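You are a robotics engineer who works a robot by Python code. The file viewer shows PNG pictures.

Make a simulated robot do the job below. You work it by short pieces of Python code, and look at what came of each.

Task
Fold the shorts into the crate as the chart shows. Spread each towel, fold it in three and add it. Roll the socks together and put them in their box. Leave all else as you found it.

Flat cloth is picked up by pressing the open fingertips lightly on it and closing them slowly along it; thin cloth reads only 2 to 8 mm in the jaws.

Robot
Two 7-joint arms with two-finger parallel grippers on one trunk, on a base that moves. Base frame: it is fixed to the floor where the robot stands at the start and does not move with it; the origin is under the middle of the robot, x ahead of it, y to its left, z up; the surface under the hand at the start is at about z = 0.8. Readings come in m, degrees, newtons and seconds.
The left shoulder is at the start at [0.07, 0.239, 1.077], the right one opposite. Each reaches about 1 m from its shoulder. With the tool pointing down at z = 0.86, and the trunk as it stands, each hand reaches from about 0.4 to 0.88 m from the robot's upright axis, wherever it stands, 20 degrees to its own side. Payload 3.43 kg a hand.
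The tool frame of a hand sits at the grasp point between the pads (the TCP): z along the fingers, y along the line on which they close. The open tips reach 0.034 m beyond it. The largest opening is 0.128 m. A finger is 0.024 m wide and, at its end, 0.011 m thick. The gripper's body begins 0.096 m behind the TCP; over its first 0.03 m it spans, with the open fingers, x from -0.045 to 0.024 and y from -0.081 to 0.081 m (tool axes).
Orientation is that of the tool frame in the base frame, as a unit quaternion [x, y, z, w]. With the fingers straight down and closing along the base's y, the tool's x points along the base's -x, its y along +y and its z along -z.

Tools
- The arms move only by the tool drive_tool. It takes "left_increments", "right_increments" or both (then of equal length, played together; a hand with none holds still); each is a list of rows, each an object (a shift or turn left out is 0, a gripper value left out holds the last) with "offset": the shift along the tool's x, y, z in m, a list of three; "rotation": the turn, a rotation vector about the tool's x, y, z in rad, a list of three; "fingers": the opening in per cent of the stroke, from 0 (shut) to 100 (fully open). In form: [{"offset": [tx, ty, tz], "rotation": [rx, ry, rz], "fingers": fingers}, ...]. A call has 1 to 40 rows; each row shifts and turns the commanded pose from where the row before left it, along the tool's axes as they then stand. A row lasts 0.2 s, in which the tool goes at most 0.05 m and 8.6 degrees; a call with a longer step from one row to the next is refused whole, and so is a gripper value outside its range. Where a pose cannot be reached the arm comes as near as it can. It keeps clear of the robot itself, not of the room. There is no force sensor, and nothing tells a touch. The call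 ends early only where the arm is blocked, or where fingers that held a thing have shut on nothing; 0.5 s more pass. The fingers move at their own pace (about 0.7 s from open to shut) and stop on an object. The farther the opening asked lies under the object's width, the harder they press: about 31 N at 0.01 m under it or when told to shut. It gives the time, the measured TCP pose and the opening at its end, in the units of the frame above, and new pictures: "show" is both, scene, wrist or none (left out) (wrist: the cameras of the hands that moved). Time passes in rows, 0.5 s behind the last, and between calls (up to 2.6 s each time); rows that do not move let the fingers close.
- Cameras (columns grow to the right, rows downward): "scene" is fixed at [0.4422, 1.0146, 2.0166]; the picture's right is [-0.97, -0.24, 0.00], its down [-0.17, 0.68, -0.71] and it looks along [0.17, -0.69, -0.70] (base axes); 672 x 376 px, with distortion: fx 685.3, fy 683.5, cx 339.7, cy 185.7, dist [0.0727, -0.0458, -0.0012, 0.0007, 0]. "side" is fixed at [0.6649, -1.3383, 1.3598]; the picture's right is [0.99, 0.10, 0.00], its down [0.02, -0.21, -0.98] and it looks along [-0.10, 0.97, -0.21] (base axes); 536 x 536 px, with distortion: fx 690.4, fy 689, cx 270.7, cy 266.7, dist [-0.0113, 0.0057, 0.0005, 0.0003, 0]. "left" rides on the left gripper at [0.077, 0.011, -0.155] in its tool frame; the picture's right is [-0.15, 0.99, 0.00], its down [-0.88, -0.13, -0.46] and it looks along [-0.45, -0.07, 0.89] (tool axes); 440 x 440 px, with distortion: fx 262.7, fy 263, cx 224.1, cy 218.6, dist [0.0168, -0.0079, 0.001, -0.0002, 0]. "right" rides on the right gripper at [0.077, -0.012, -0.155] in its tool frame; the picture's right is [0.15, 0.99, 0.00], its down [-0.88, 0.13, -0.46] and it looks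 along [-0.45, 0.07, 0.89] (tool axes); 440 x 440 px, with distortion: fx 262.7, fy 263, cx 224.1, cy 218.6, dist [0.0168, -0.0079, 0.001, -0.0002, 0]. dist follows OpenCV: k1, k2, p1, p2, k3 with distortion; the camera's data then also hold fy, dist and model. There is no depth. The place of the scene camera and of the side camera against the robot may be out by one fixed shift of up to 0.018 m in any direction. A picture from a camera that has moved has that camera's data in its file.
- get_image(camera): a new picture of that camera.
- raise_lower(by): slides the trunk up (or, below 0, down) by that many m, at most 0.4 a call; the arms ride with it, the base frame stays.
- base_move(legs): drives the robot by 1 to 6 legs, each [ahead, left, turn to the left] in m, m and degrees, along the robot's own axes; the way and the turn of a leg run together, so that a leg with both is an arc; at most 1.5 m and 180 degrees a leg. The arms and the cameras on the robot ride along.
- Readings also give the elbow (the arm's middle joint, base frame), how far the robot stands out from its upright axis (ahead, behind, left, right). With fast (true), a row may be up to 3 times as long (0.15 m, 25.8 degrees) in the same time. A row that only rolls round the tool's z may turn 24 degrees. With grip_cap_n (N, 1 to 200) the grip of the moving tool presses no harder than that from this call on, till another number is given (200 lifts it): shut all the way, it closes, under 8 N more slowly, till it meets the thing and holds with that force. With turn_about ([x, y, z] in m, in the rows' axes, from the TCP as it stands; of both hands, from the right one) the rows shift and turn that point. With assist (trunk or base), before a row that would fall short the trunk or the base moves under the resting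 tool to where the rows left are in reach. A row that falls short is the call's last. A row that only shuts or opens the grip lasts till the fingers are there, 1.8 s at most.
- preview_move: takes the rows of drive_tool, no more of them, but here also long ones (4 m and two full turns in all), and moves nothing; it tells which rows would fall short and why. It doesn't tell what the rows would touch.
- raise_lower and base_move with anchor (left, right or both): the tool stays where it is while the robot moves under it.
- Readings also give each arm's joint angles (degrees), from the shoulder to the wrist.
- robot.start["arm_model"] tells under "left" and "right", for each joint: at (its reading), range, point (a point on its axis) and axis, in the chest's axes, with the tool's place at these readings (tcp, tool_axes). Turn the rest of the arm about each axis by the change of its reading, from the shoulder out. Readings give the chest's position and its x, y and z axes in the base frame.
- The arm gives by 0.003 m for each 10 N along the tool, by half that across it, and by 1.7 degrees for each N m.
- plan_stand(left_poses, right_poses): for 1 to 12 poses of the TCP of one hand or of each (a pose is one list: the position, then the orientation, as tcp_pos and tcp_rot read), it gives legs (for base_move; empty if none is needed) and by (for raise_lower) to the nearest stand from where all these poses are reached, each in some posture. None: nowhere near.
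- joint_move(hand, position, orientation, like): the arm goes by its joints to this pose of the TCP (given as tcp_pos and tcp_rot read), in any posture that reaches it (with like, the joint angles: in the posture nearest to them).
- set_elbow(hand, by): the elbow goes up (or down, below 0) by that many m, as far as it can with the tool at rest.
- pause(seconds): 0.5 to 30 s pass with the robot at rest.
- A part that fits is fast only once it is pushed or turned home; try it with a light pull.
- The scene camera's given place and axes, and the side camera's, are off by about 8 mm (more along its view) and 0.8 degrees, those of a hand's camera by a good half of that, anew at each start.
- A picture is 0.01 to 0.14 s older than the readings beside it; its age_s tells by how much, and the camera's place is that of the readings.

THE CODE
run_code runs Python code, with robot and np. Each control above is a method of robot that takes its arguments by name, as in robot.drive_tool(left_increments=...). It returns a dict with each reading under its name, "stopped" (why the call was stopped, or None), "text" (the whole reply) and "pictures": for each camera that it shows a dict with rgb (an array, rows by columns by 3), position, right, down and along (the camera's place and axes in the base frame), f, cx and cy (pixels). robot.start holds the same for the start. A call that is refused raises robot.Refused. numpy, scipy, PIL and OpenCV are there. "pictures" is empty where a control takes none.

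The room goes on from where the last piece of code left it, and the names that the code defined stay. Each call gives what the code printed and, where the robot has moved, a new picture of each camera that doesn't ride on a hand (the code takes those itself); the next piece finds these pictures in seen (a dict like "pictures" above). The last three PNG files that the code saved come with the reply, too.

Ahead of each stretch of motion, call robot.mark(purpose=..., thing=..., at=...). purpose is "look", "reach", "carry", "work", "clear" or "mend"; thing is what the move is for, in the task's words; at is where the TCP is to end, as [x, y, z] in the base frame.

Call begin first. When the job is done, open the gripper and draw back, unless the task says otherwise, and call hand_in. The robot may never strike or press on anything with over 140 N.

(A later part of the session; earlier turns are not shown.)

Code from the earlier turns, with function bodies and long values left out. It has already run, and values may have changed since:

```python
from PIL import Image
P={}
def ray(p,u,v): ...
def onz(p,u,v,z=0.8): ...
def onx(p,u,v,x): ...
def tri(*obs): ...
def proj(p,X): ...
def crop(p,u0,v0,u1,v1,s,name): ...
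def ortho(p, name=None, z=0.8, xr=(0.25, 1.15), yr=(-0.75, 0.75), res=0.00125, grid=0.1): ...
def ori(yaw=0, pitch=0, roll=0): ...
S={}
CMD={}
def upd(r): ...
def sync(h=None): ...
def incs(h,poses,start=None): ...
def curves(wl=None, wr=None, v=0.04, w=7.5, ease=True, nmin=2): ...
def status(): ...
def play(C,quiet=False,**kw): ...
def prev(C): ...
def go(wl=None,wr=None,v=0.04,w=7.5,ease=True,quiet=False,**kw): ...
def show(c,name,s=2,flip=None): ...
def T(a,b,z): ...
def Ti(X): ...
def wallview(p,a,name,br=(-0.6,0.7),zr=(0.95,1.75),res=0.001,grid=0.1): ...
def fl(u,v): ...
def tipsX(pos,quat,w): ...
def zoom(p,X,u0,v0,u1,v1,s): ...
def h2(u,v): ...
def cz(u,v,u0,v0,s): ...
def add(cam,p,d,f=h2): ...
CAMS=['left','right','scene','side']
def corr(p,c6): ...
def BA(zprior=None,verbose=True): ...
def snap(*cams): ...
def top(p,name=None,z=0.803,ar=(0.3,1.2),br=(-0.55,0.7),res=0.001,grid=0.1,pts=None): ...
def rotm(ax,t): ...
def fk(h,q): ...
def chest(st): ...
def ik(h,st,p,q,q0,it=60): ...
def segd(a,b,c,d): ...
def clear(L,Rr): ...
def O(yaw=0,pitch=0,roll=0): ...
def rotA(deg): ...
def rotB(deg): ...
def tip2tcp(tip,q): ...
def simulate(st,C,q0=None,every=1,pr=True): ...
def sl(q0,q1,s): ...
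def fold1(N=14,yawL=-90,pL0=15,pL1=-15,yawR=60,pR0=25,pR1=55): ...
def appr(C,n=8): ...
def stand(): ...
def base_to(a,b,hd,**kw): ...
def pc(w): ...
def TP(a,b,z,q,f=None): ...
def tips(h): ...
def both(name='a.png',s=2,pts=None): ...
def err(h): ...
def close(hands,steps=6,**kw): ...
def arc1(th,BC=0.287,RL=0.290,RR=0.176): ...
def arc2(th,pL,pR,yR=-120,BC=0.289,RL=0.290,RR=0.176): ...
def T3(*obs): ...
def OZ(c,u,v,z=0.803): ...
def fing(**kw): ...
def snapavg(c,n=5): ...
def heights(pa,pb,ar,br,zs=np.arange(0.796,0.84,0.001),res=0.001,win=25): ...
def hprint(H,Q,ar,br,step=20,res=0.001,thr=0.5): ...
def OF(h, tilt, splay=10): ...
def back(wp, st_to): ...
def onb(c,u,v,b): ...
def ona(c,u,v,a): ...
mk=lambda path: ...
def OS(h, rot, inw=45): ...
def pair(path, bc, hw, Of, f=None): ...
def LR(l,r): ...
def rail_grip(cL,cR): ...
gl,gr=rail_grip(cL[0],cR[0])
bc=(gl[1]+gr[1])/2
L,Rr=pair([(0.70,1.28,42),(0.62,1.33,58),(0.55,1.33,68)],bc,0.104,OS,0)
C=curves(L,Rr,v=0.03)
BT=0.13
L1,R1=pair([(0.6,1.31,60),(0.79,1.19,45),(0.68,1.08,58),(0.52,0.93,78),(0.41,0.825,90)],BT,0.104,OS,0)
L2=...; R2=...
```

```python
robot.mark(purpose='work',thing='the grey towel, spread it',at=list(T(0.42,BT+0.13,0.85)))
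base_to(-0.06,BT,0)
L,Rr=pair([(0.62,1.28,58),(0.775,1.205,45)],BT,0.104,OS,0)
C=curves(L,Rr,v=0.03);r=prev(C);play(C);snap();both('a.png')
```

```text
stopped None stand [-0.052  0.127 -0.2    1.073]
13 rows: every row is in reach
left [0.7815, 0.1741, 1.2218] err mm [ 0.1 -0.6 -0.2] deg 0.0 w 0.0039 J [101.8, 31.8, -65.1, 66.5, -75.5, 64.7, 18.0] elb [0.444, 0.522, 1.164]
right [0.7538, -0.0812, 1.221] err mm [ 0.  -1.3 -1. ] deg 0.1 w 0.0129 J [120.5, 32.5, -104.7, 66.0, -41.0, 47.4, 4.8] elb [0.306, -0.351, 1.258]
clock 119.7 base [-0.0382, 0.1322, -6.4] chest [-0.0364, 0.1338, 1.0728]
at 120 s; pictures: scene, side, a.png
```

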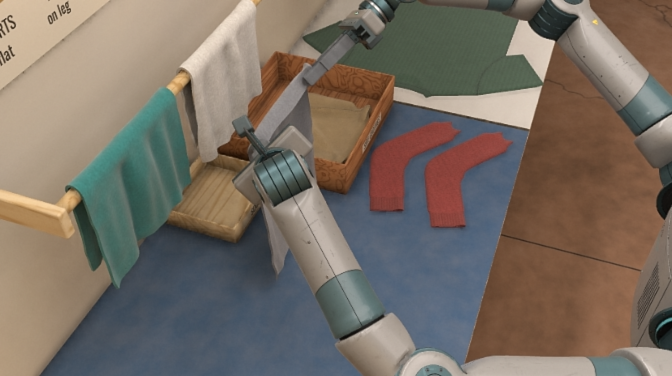

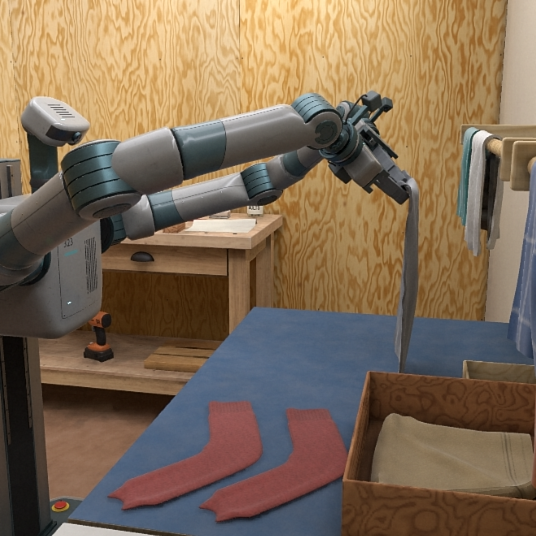

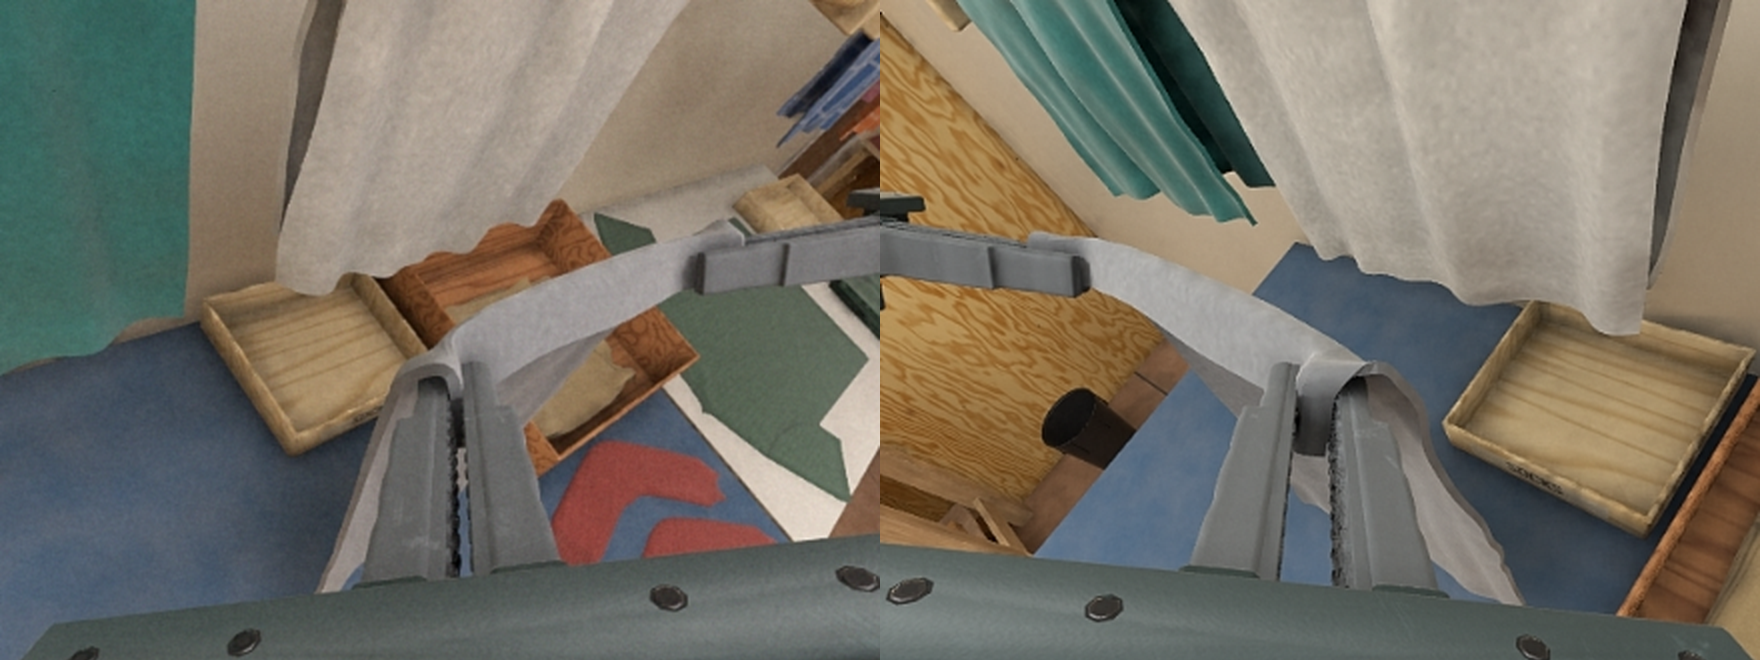

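```python
def lay_spread(hw=0.105,aend=0.40):
    L,Rr=pair([(0.765,1.162,48),(0.72,1.13,53),(0.62,1.04,66),(0.51,0.93,80),(aend+0.025,0.845,88),(aend,0.824,90)],BT,hw,OS,0)
    C=curves(L,Rr,v=0.03);r=prev(C)
    if 'every row' in r['text']: play(C)
lay_spread();snap();both('a.png');top(P['scene'],'b.png',ar=(0.3,1.0),br=(-0.2,0.5),res=0.0007)
```

```text
19 rows: every row is in reach
left [0.4263, 0.2138, 0.8474] err mm [ 0.7 -0.5 -0.6] deg 0.2 w 0.0039 J [74.4, 61.1, -80.9, 130.2, -79.3, 50.0, 61.7] elb [0.322, 0.696, 1.014]
right [0.3979, -0.0433, 0.8479] err mm [ 0.1 -1.1 -0.1] deg 0.3 w 0.0129 J [110.0, 55.8, -125.9, 129.9, -64.6, 28.0, 50.4] elb [0.215, -0.477, 1.144]
clock 128.4 base [-0.0381, 0.1322, -6.4] chest [-0.0379, 0.1341, 1.0715]
at 128 s; pictures: scene, side, a.png, b.png
```

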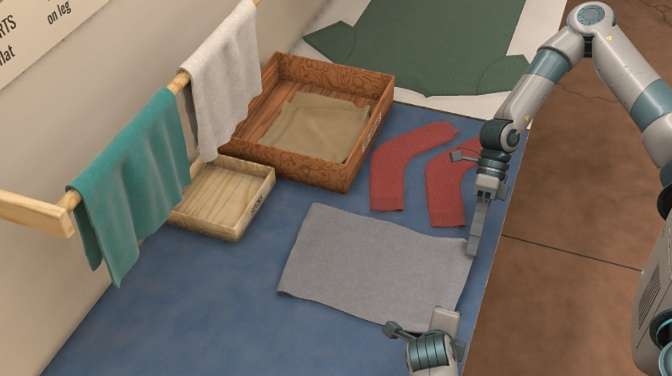

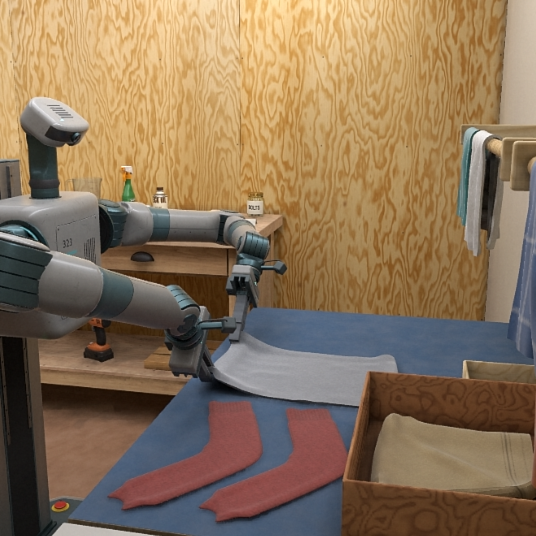

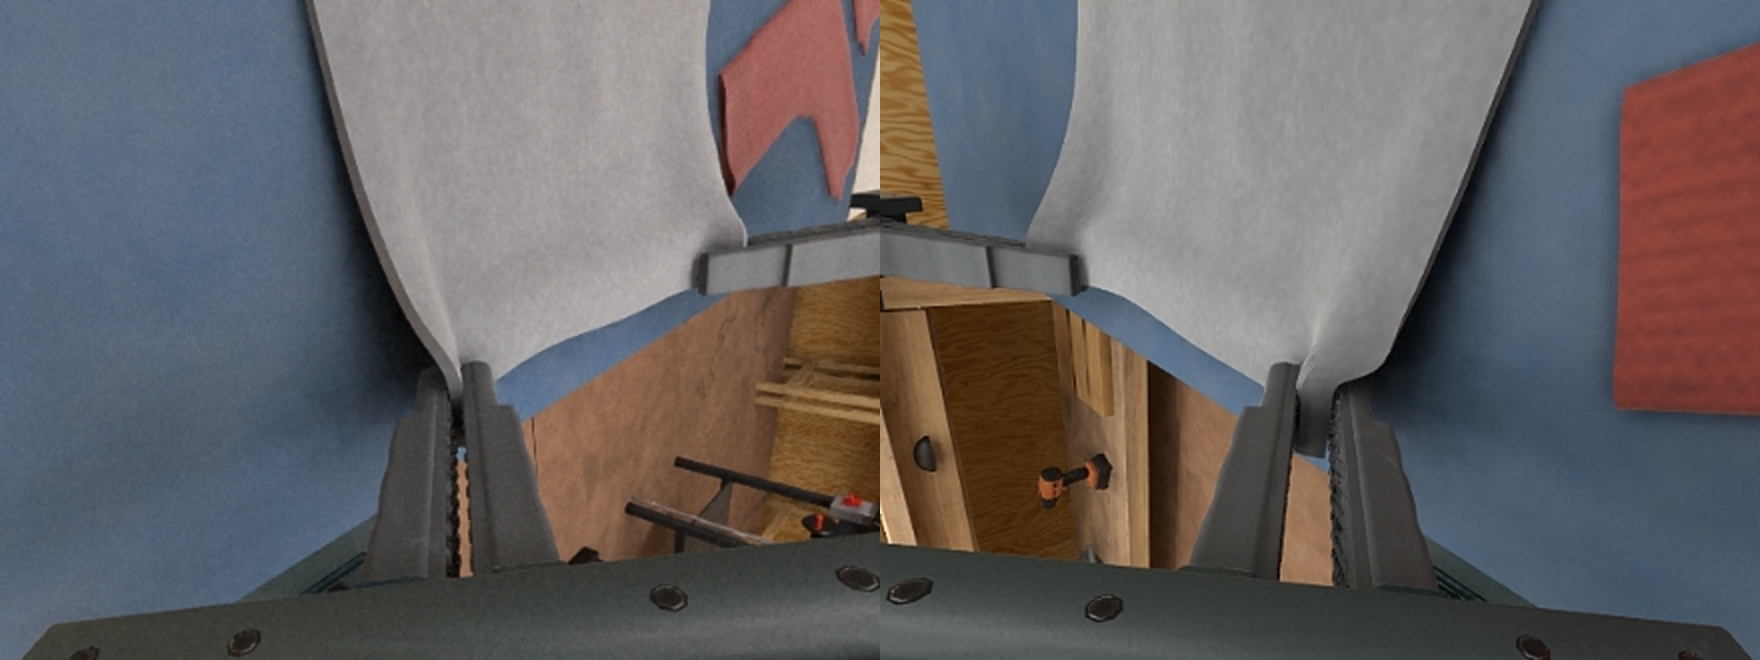

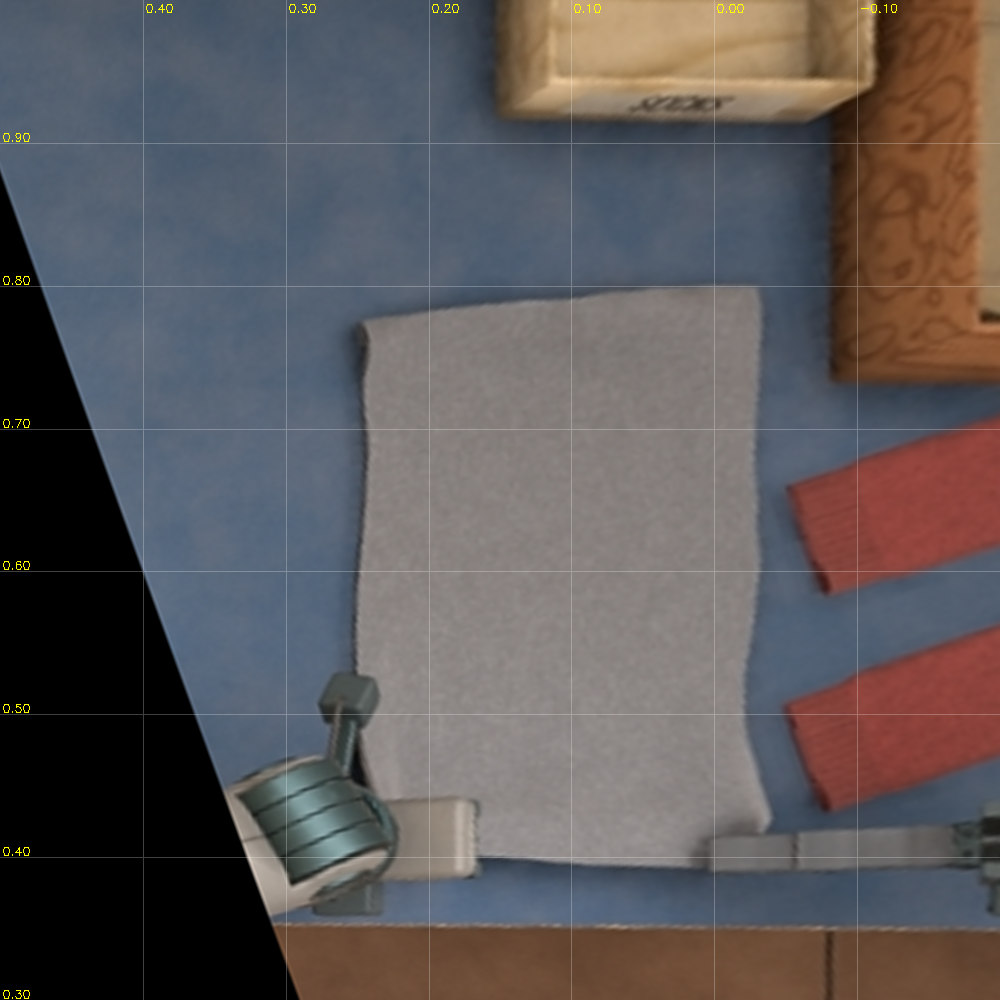

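```python
robot.mark(purpose='clear',thing='the grey towel',at=list(T(0.40,BT+0.17,0.87)))
fing(left=20,right=20)
L,Rr=pair([(0.40,0.835,90,0.145,22)],BT,0.105,OS)
L2,R2=pair([(0.44,0.89,(0,28),0.15,40),(0.515,0.885,(0,10),0.118,44)],0.113,0.118,OF)
L2[0]=(L2[0][0],O(130,-30),40);R2[0]=(R2[0][0],O(-130,-30),40)
C=curves(L+L2,Rr+R2,v=0.035);r=prev(C)
robot.mark(purpose='reach',thing='the grey towel, first third line',at=list(T(0.518,0.235,0.84)))
play(C);V6={c:snapavg(c,3) for c in CAMS};both('a.png')
def tops(name,z=0.805,ar=(0.3,0.85),br=(-0.1,0.33),res=0.0007,cams=('left','right','scene')):
    Image.fromarray(np.hstack([top(P[c],z=z,ar=ar,br=br,res=res,grid=0.05) for c in cams])).save(name)
tops('b.png')
```

```text
17 rows: every row is in reach
left [0.5375, 0.1796, 0.9182] err mm [-0.1 -0.3 -0.3] deg 0.3 w 0.0546 J [94.8, 35.3, -83.9, 107.7, -81.0, 87.6, -16.8] elb [0.444, 0.543, 1.107]
right [0.5102, -0.0682, 0.9181] err mm [-0.6 -1.7 -0.4] deg 0.1 w 0.056 J [118.6, 35.2, -117.5, 108.3, -65.9, 64.9, -27.1] elb [0.303, -0.37, 1.235]
clock 133.2 base [-0.0382, 0.1322, -6.4] chest [-0.0371, 0.1338, 1.073]
at 133 s; pictures: scene, side, a.png, b.png
```

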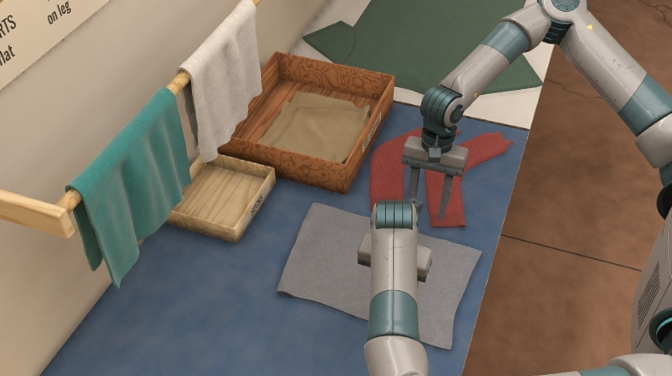

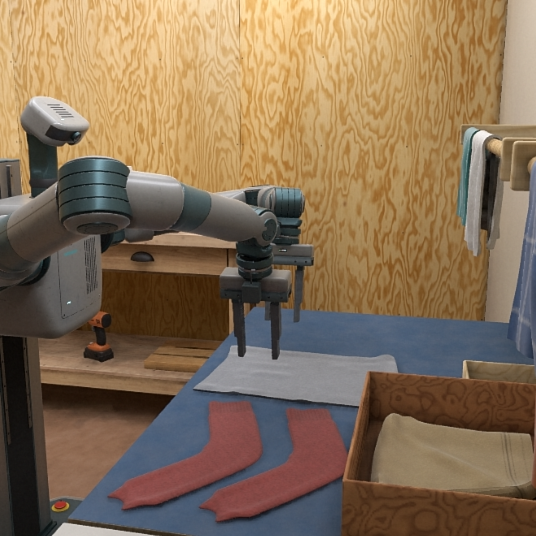

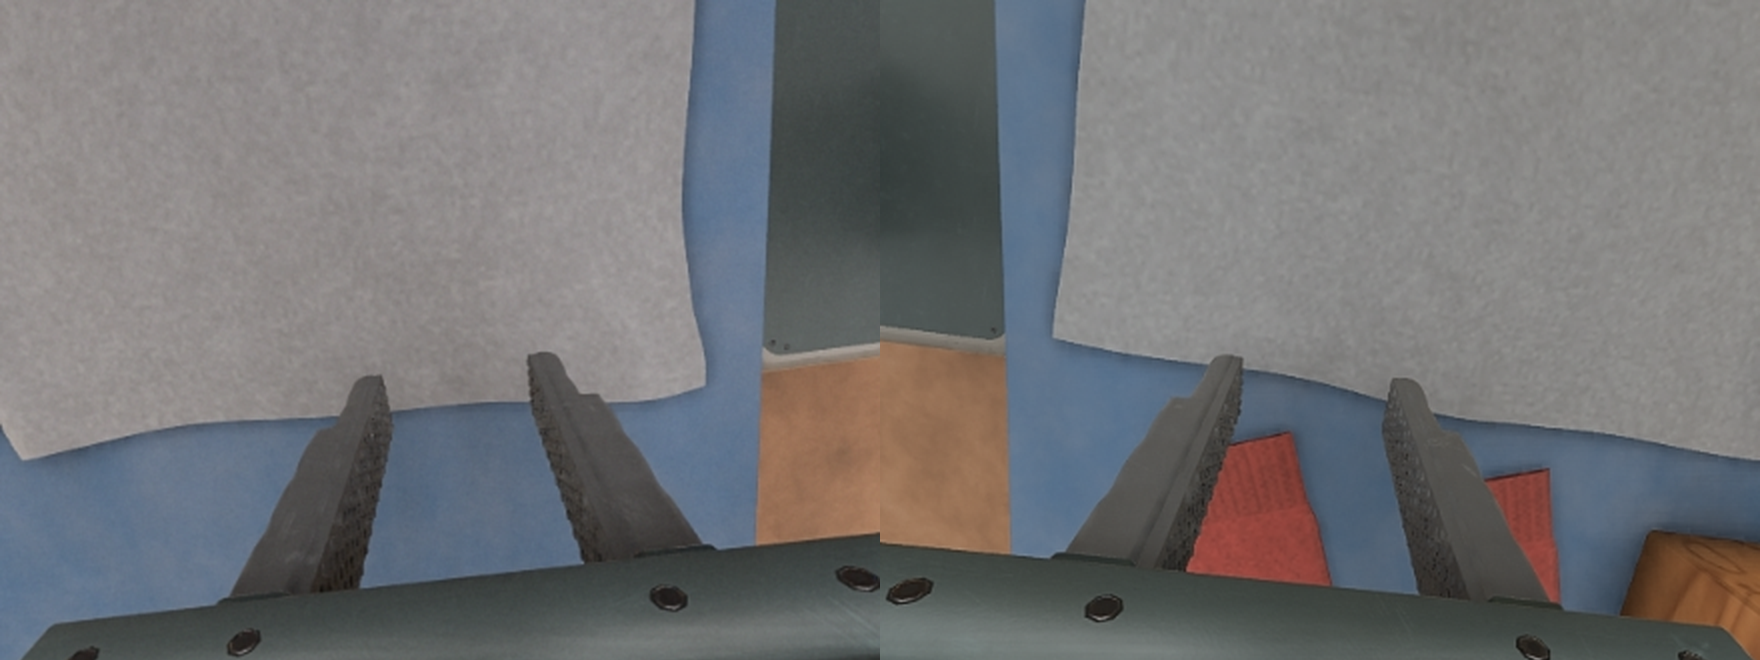

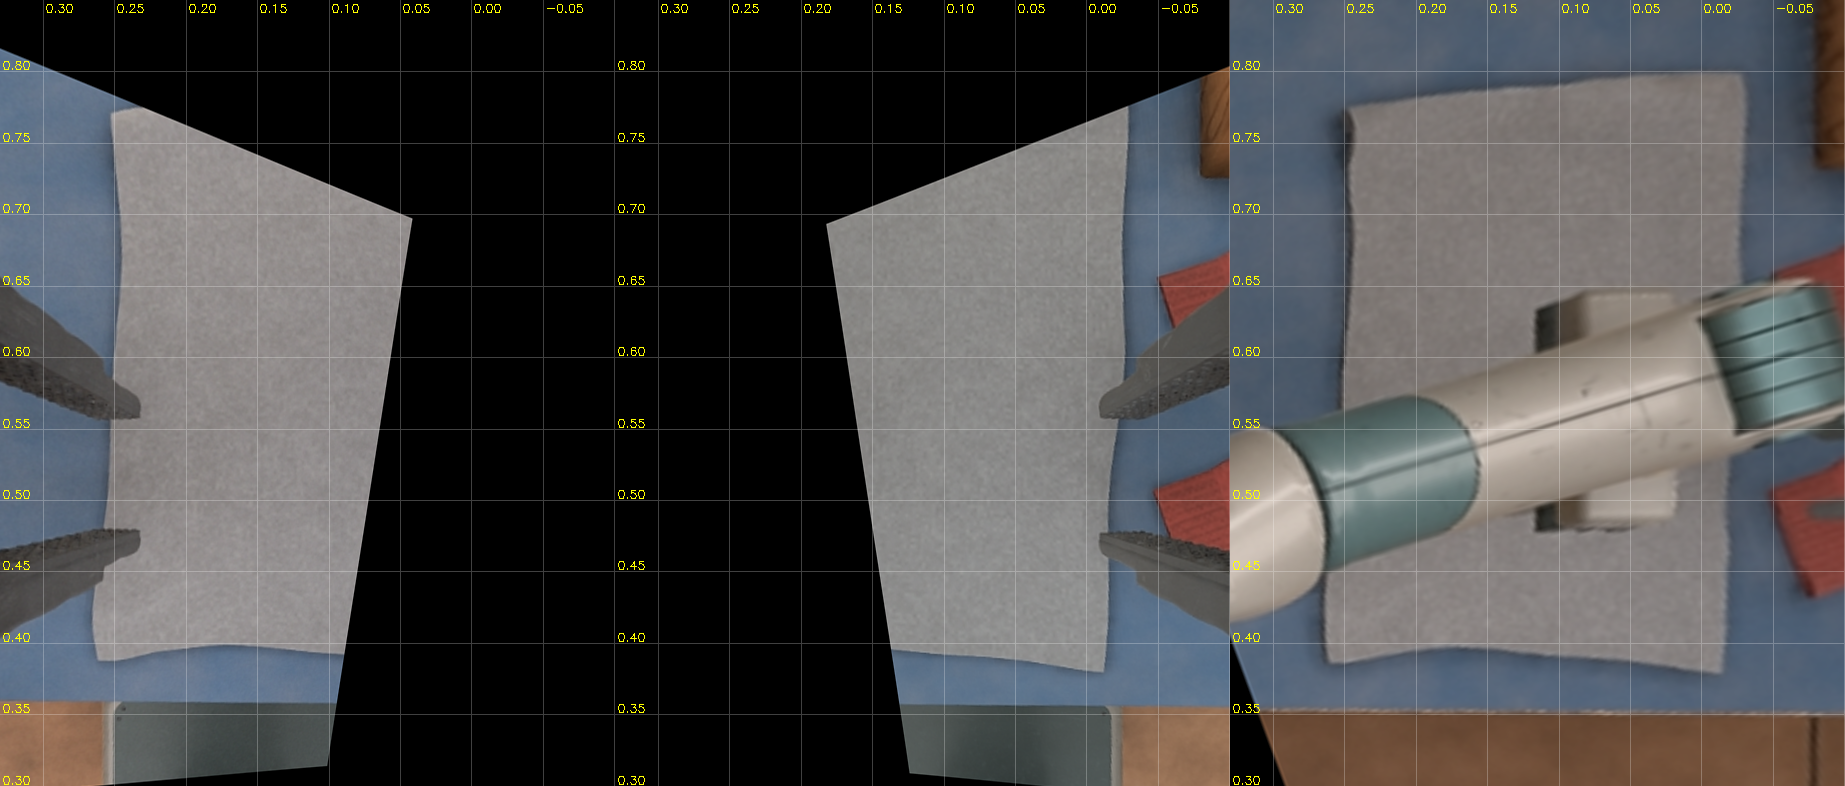

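```python
def pinch(gL,gR,z=0.802,w=0.052,qL=None,qR=None):
    qL=qL or OF('left',0);qR=qR or OF('right',0);f=pc(w)
    C=curves([TP(*gL,z+0.04,qL,f),TP(*gL,z+0.011,qL)],[TP(*gR,z+0.04,qR,f),TP(*gR,z+0.011,qR)],v=0.035)
    for zz in (z+0.005,z+0.002,z+0.0005): C['left'].append(TP(*gL,zz,qL,f));C['right'].append(TP(*gR,zz,qR,f))
    play(C,quiet=True);print('give',err('left'),err('right'))
    fs=list(np.linspace(f,10,5)[1:])+[0,0]
    play({'left':[TP(*gL,z+0.0001*(4-i),qL,x) for i,x in enumerate(fs)],'right':[TP(*gR,z+0.0001*(4-i),qR,x) for i,x in enumerate(fs)]})
pinch((0.510,0.235),(0.513,0.001))
snap();both('a.png')
```

```text
give [ 0.7 -0.1  3.1] [-0.6 -1.   2.4]
left [0.5336, 0.1836, 0.8396] err mm [ 0.6 -0.8  4.2] deg 0.4 w 0.0053 J [88.6, 36.5, -88.0, 110.0, -88.3, 81.7, -16.5] elb [0.442, 0.551, 1.065]
right [0.5093, -0.0612, 0.8383] err mm [-0.2 -0.9  2.9] deg 0.2 w 0.0056 J [112.3, 33.4, -121.4, 109.6, -73.7, 57.7, -23.7] elb [0.327, -0.362, 1.199]
clock 142.4 base [-0.0381, 0.1322, -6.4] chest [-0.0384, 0.1339, 1.0727]
at 142 s; pictures: scene, side, a.png
```

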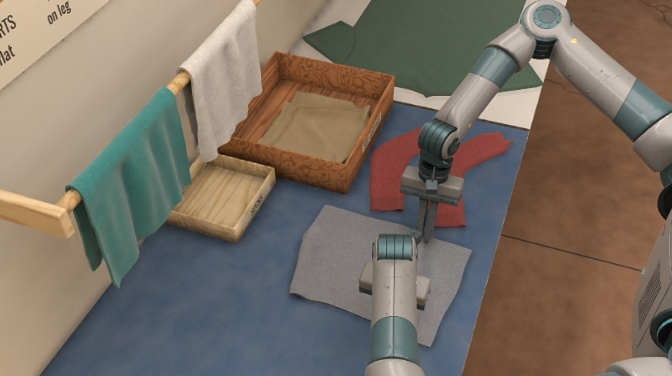

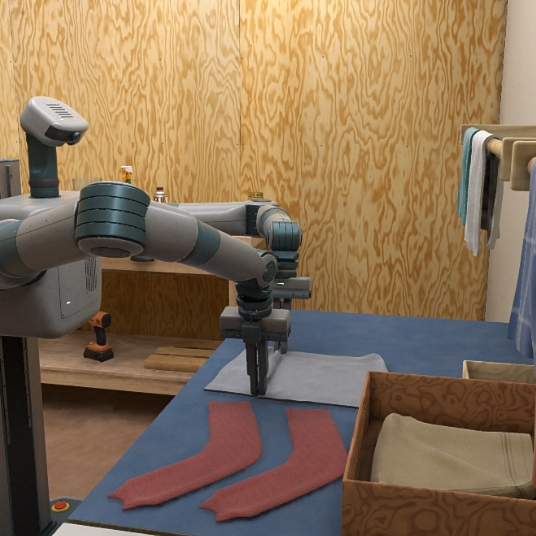

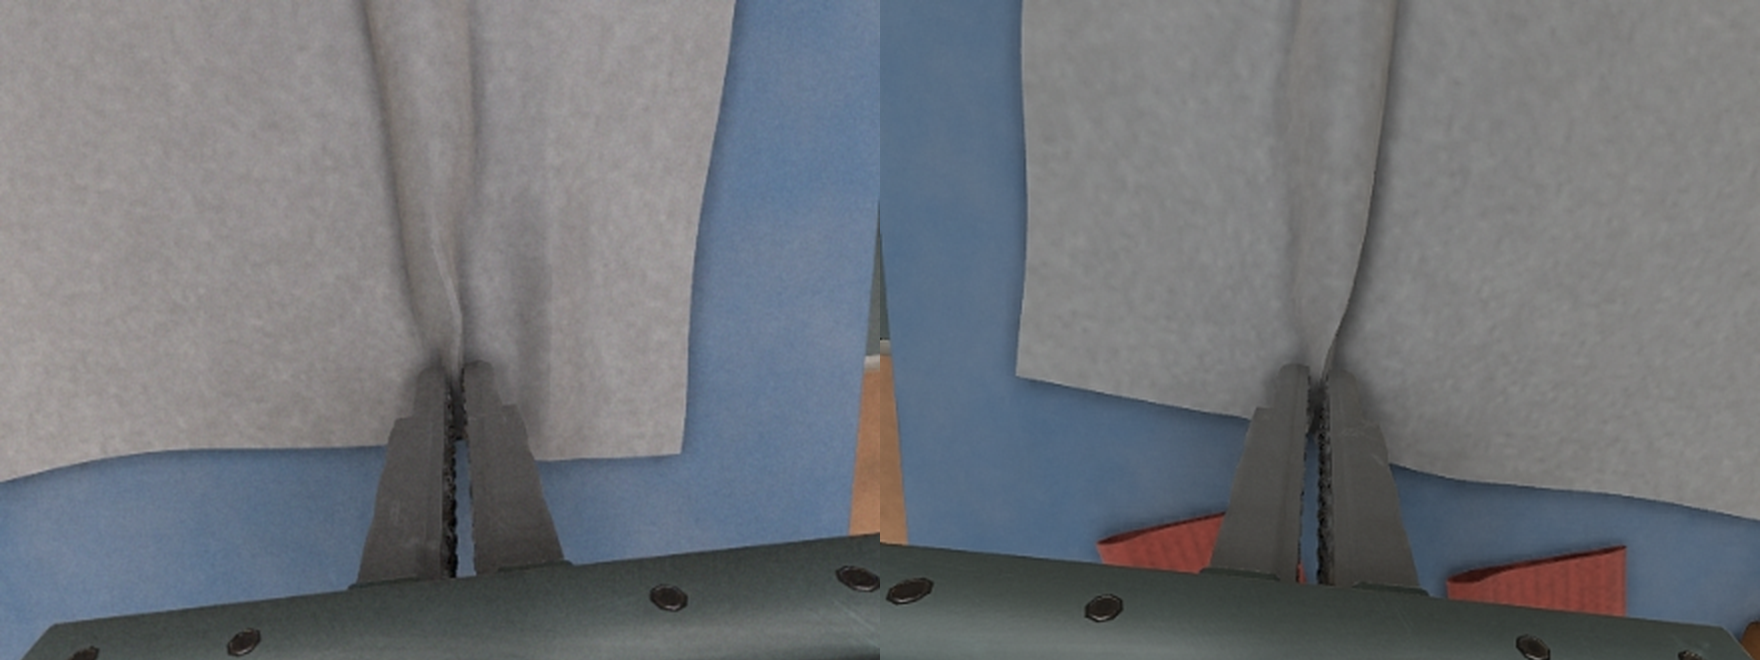

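```python
BF=0.135;HW=0.1175
robot.mark(purpose='work',thing='the grey towel, fold in three',at=list(T(0.34,BF+HW,0.85)))
L,Rr=pair([(0.50,0.90,0),(0.43,1.02,0),(0.335,1.07,0)],BF,HW,OF,0)
L[0]=TP(0.50,0.24,0.90,OF('left',0),0);Rr[0]=TP(0.502,0.005,0.90,OF('right',0),0)
C=curves(L,Rr,v=0.03);r=prev(C)
if 'every row' in r['text']:
    play(C);snap();both('a.png');crop(P['side'],110,170,330,450,4,'c.png');crop(P['scene'],380,130,600,376,4,'b.png')
```

```text
13 rows: every row is in reach
left [0.3614, 0.2201, 1.1027] err mm [ 0.5 -0.6 -0.8] deg 0.1 w 0.0053 J [115.5, 40.2, -71.8, 125.4, -53.8, 94.8, 3.4] elb [0.39, 0.581, 1.232]
right [0.3349, -0.0256, 1.1032] err mm [ 0.6 -0.9 -0.3] deg 0.1 w 0.0053 J [141.9, 38.7, -105.4, 124.6, -44.8, 74.9, -12.4] elb [0.198, -0.378, 1.347]
clock 145.8 base [-0.0381, 0.1322, -6.4] chest [-0.0379, 0.134, 1.0731]
at 146 s; pictures: scene, side, a.png, c.png, b.png
```

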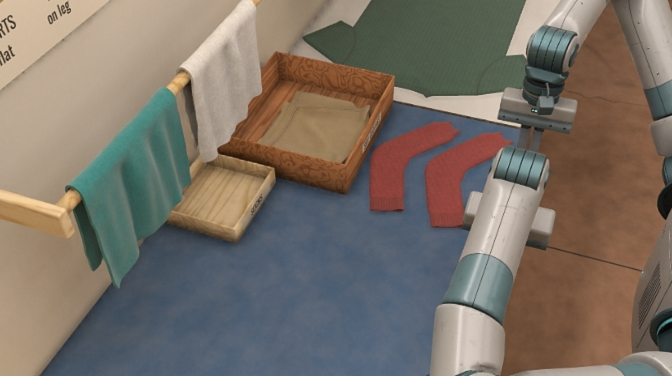

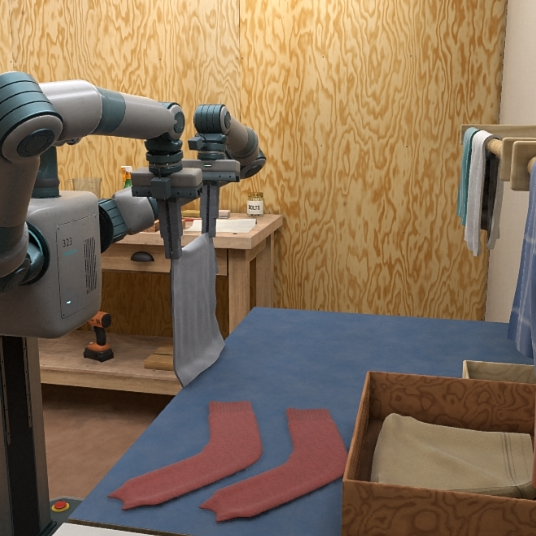

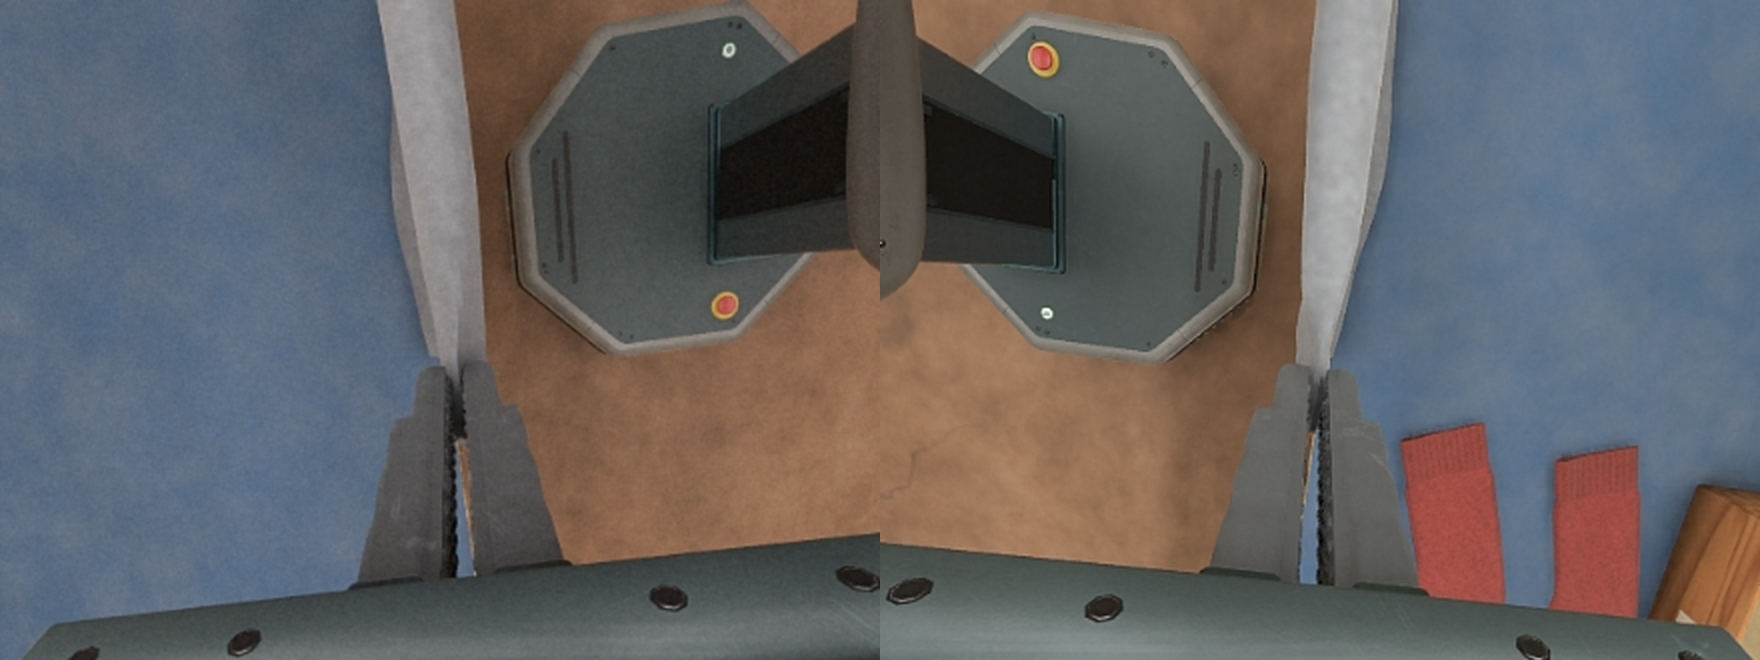

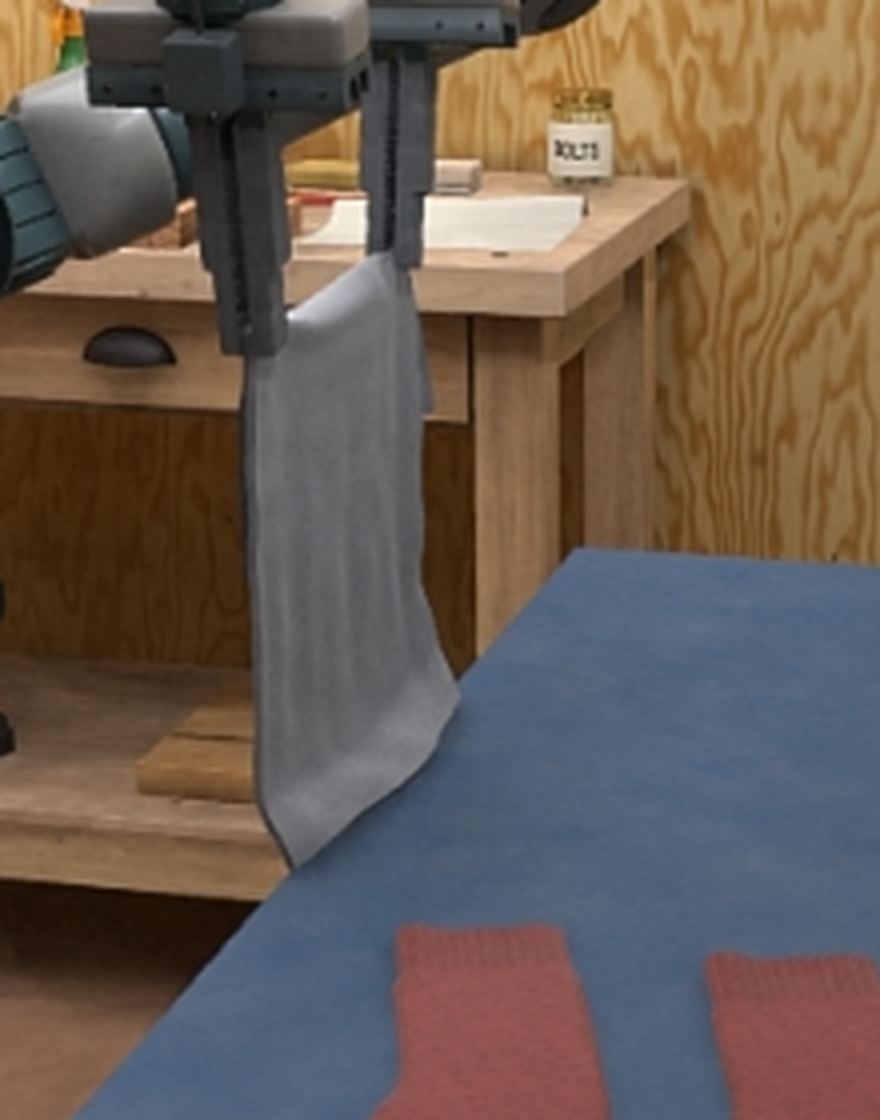

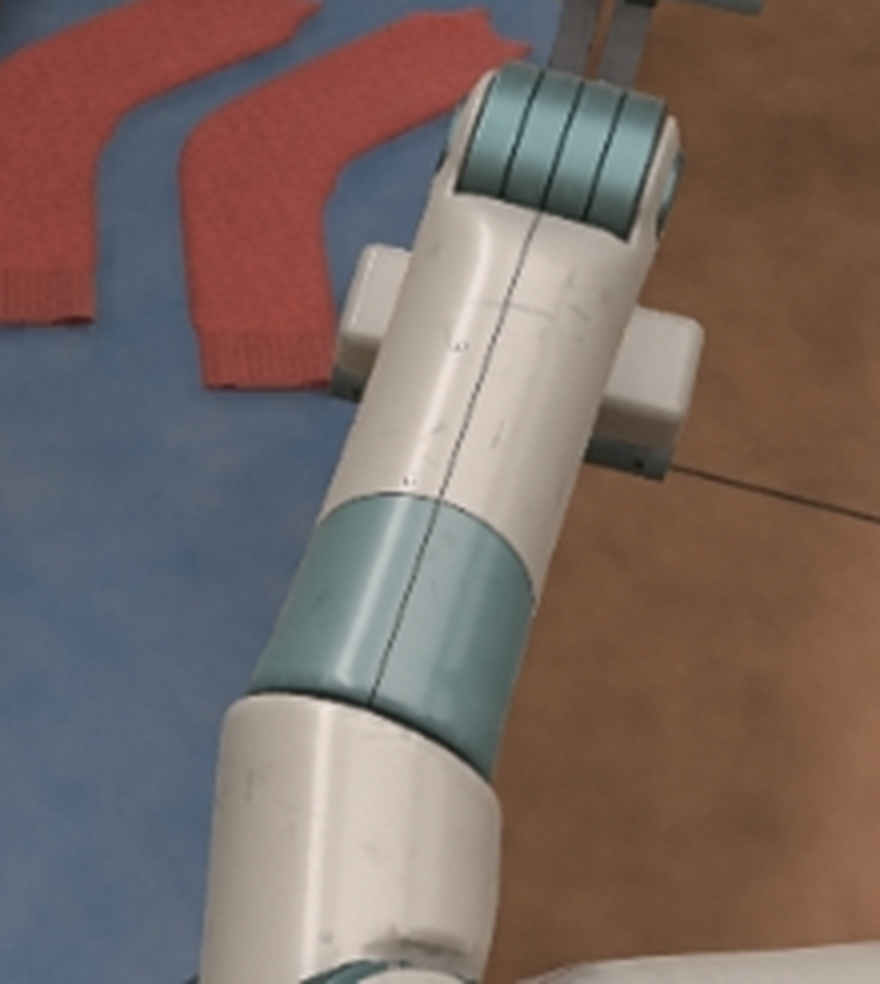

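```python
print(onb('side',*cz(292,868,110,170,4),0.0),onb('side',*cz(460,695,110,170,4),0.27))
def pair2(path,Of=None,f=0,bc=None,hw=None):
    # rows: a, z left, z right, orientation
    Of=Of or OF;bc=BF if bc is None else bc;hw=hw or HW;L=[];Rr=[]
    for x in path:
        a,zl,zr,t=x[:4];t=t if isinstance(t,tuple) else (t,);w=x[4] if len(x)>4 and x[4] is not None else hw;ff=x[5] if len(x)>5 else f
        L.append(TP(a,bc+w,zl,Of('left',*t),ff));Rr.append(TP(a,bc-w,zr,Of('right',*t),ff))
    return L,Rr
L,Rr=pair2([(0.305,1.055,1.07,0),(0.305,1.008,1.03,0),(0.35,1.003,1.025,0),(0.395,0.988,1.01,0),(0.435,0.95,0.972,0),(0.468,0.912,0.932,0)])
C=curves(L,Rr,v=0.025);r=prev(C)
if 'every row' in r['text']:
    play(C);snap();both('a.png');crop(P['side'],130,250,330,430,5,'c.png')
```

```text
[ 0.3526 -0.      0.8009] [0.3666 0.27   0.8039]
13 rows: every row is in reach
left [0.4934, 0.2056, 0.945] err mm [ 0.2 -0.7 -0.5] deg 0.1 w 0.0053 J [98.0, 39.9, -82.8, 116.4, -77.2, 88.4, -12.0] elb [0.426, 0.574, 1.125]
right [0.4665, -0.0393, 0.965] err mm [-0.  -0.3 -0.5] deg 0.1 w 0.0053 J [124.5, 34.4, -115.1, 114.5, -62.1, 66.3, -20.8] elb [0.288, -0.363, 1.271]
clock 150.4 base [-0.0381, 0.1322, -6.4] chest [-0.0369, 0.134, 1.0721]
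at 151 s; pictures: scene, side, a.png, c.png
```

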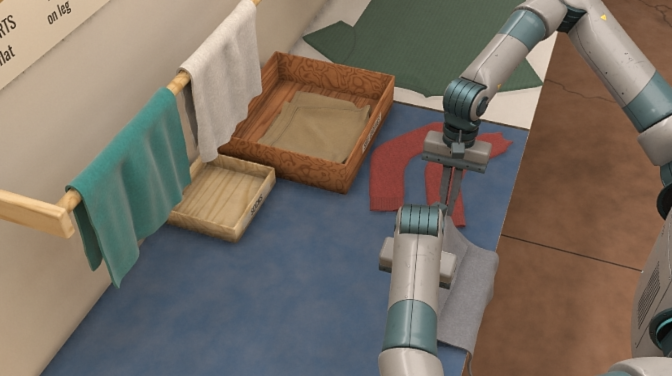

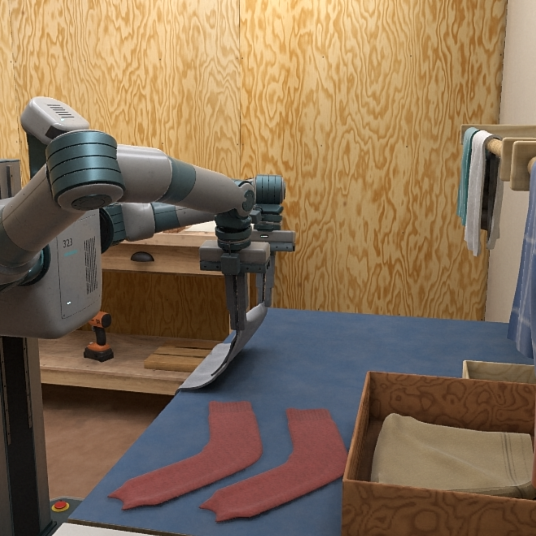

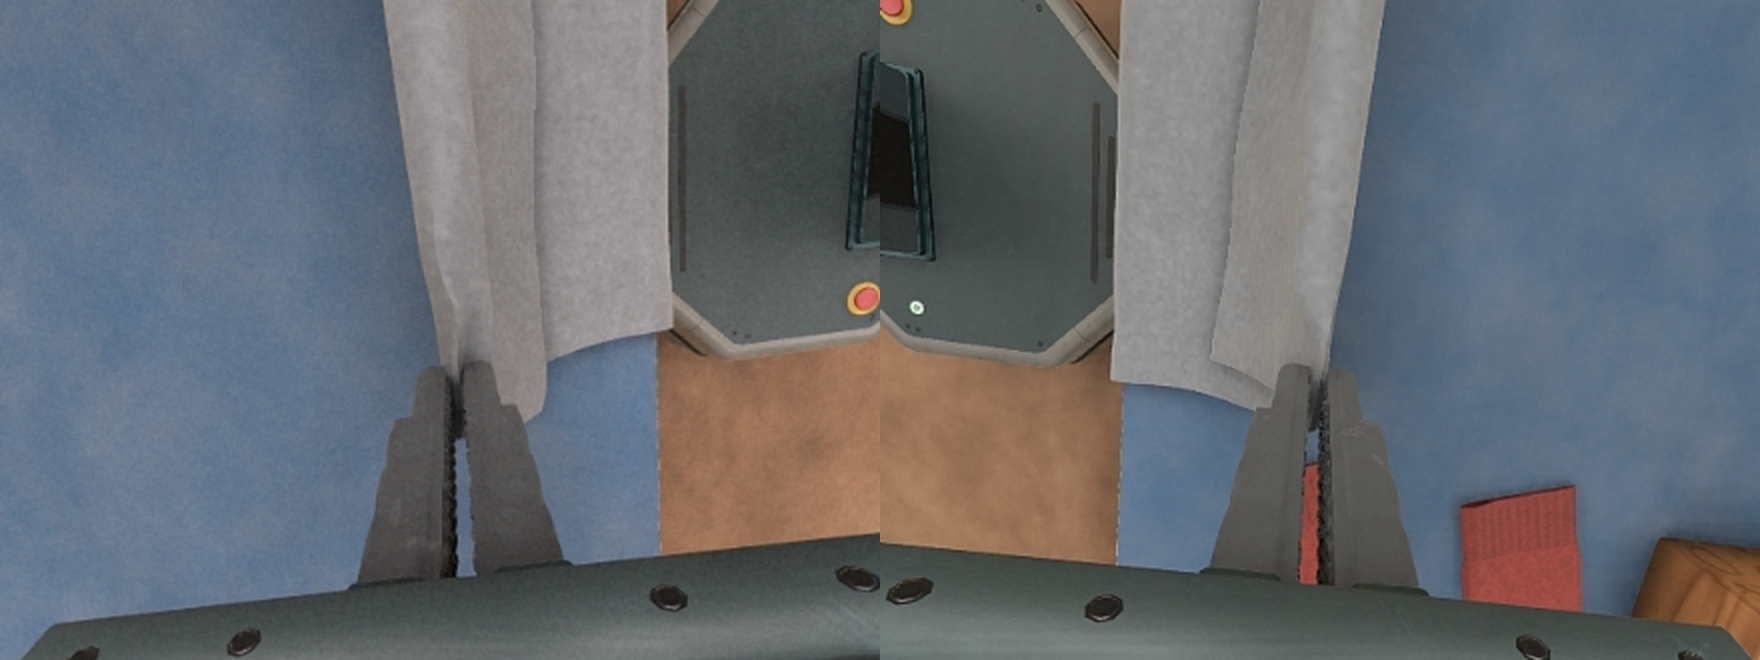

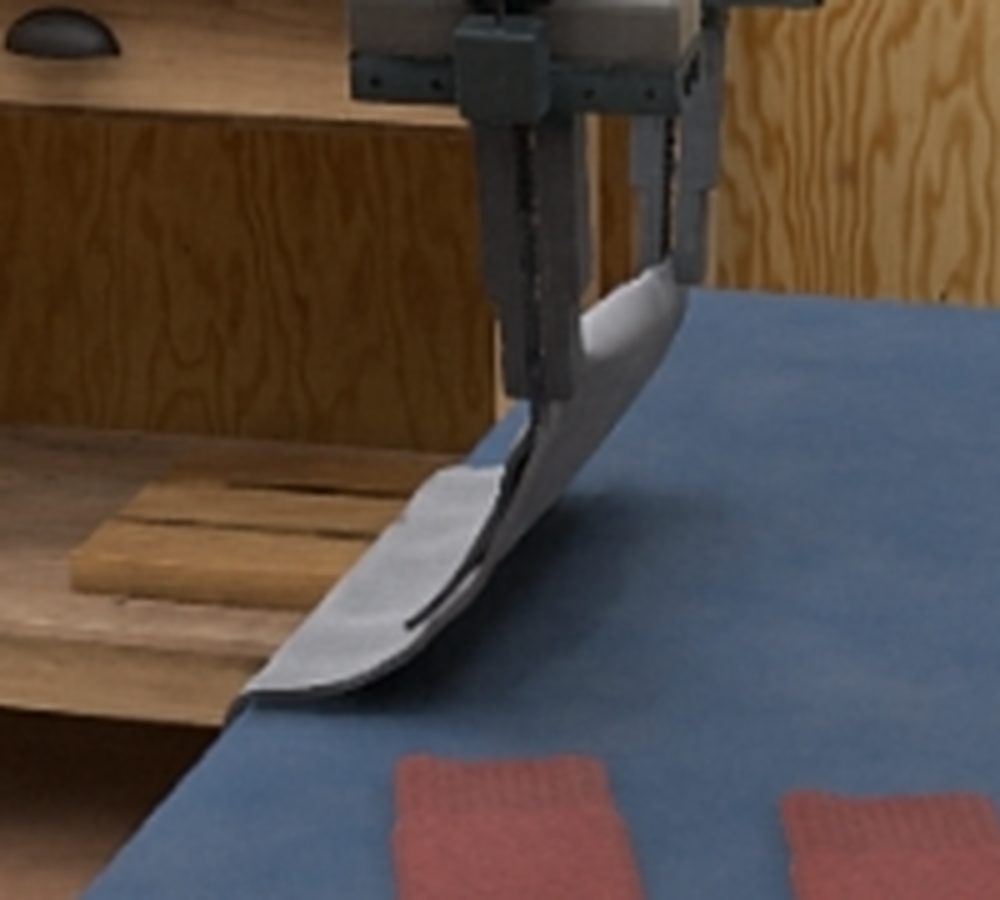

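```python
def LRgo(pl,pr,v=0.025,f=0):
    # rows: a, b, z, orientation parameters
    g=lambda h,p:[TP(x[0],x[1],x[2],OF(h,*(x[3] if isinstance(x[3],tuple) else (x[3],))),x[4] if len(x)>4 else f) for x in p]
    C=curves(g('left',pl),g('right',pr),v=v);r=robot.preview_move(**{h+'_increments':incs(h,C[h][:40]) for h in C})
    if 'every row' not in r['text']: print(r['text']);raise RuntimeError('not in reach')
    return play(C)
bl,br_=BF+HW,BF-HW
LRgo([(0.503,bl,0.922,0)],[(0.511,br_,0.942,0)],v=0.015)
snap();both('a.png');crop(P['side'],130,250,330,430,5,'c.png');tops('b.png',ar=(0.28,0.6),br=(-0.06,0.33),res=0.0006)
```

```text
left [0.5284, 0.2018, 0.9542] err mm [ 0.4 -0.8 -1.3] deg 0.1 w 0.0053 J [98.1, 38.0, -82.5, 109.3, -77.1, 89.9, -17.0] elb [0.433, 0.562, 1.128]
right [0.509, -0.0445, 0.9747] err mm [-0.3 -0.8 -0.8] deg 0.3 w 0.0053 J [122.9, 32.4, -114.7, 105.9, -60.3, 69.1, -26.8] elb [0.3, -0.351, 1.267]
clock 154.7 base [-0.0381, 0.1322, -6.4] chest [-0.0368, 0.134, 1.0726]
at 155 s; pictures: scene, side, a.png, c.png, b.png
```

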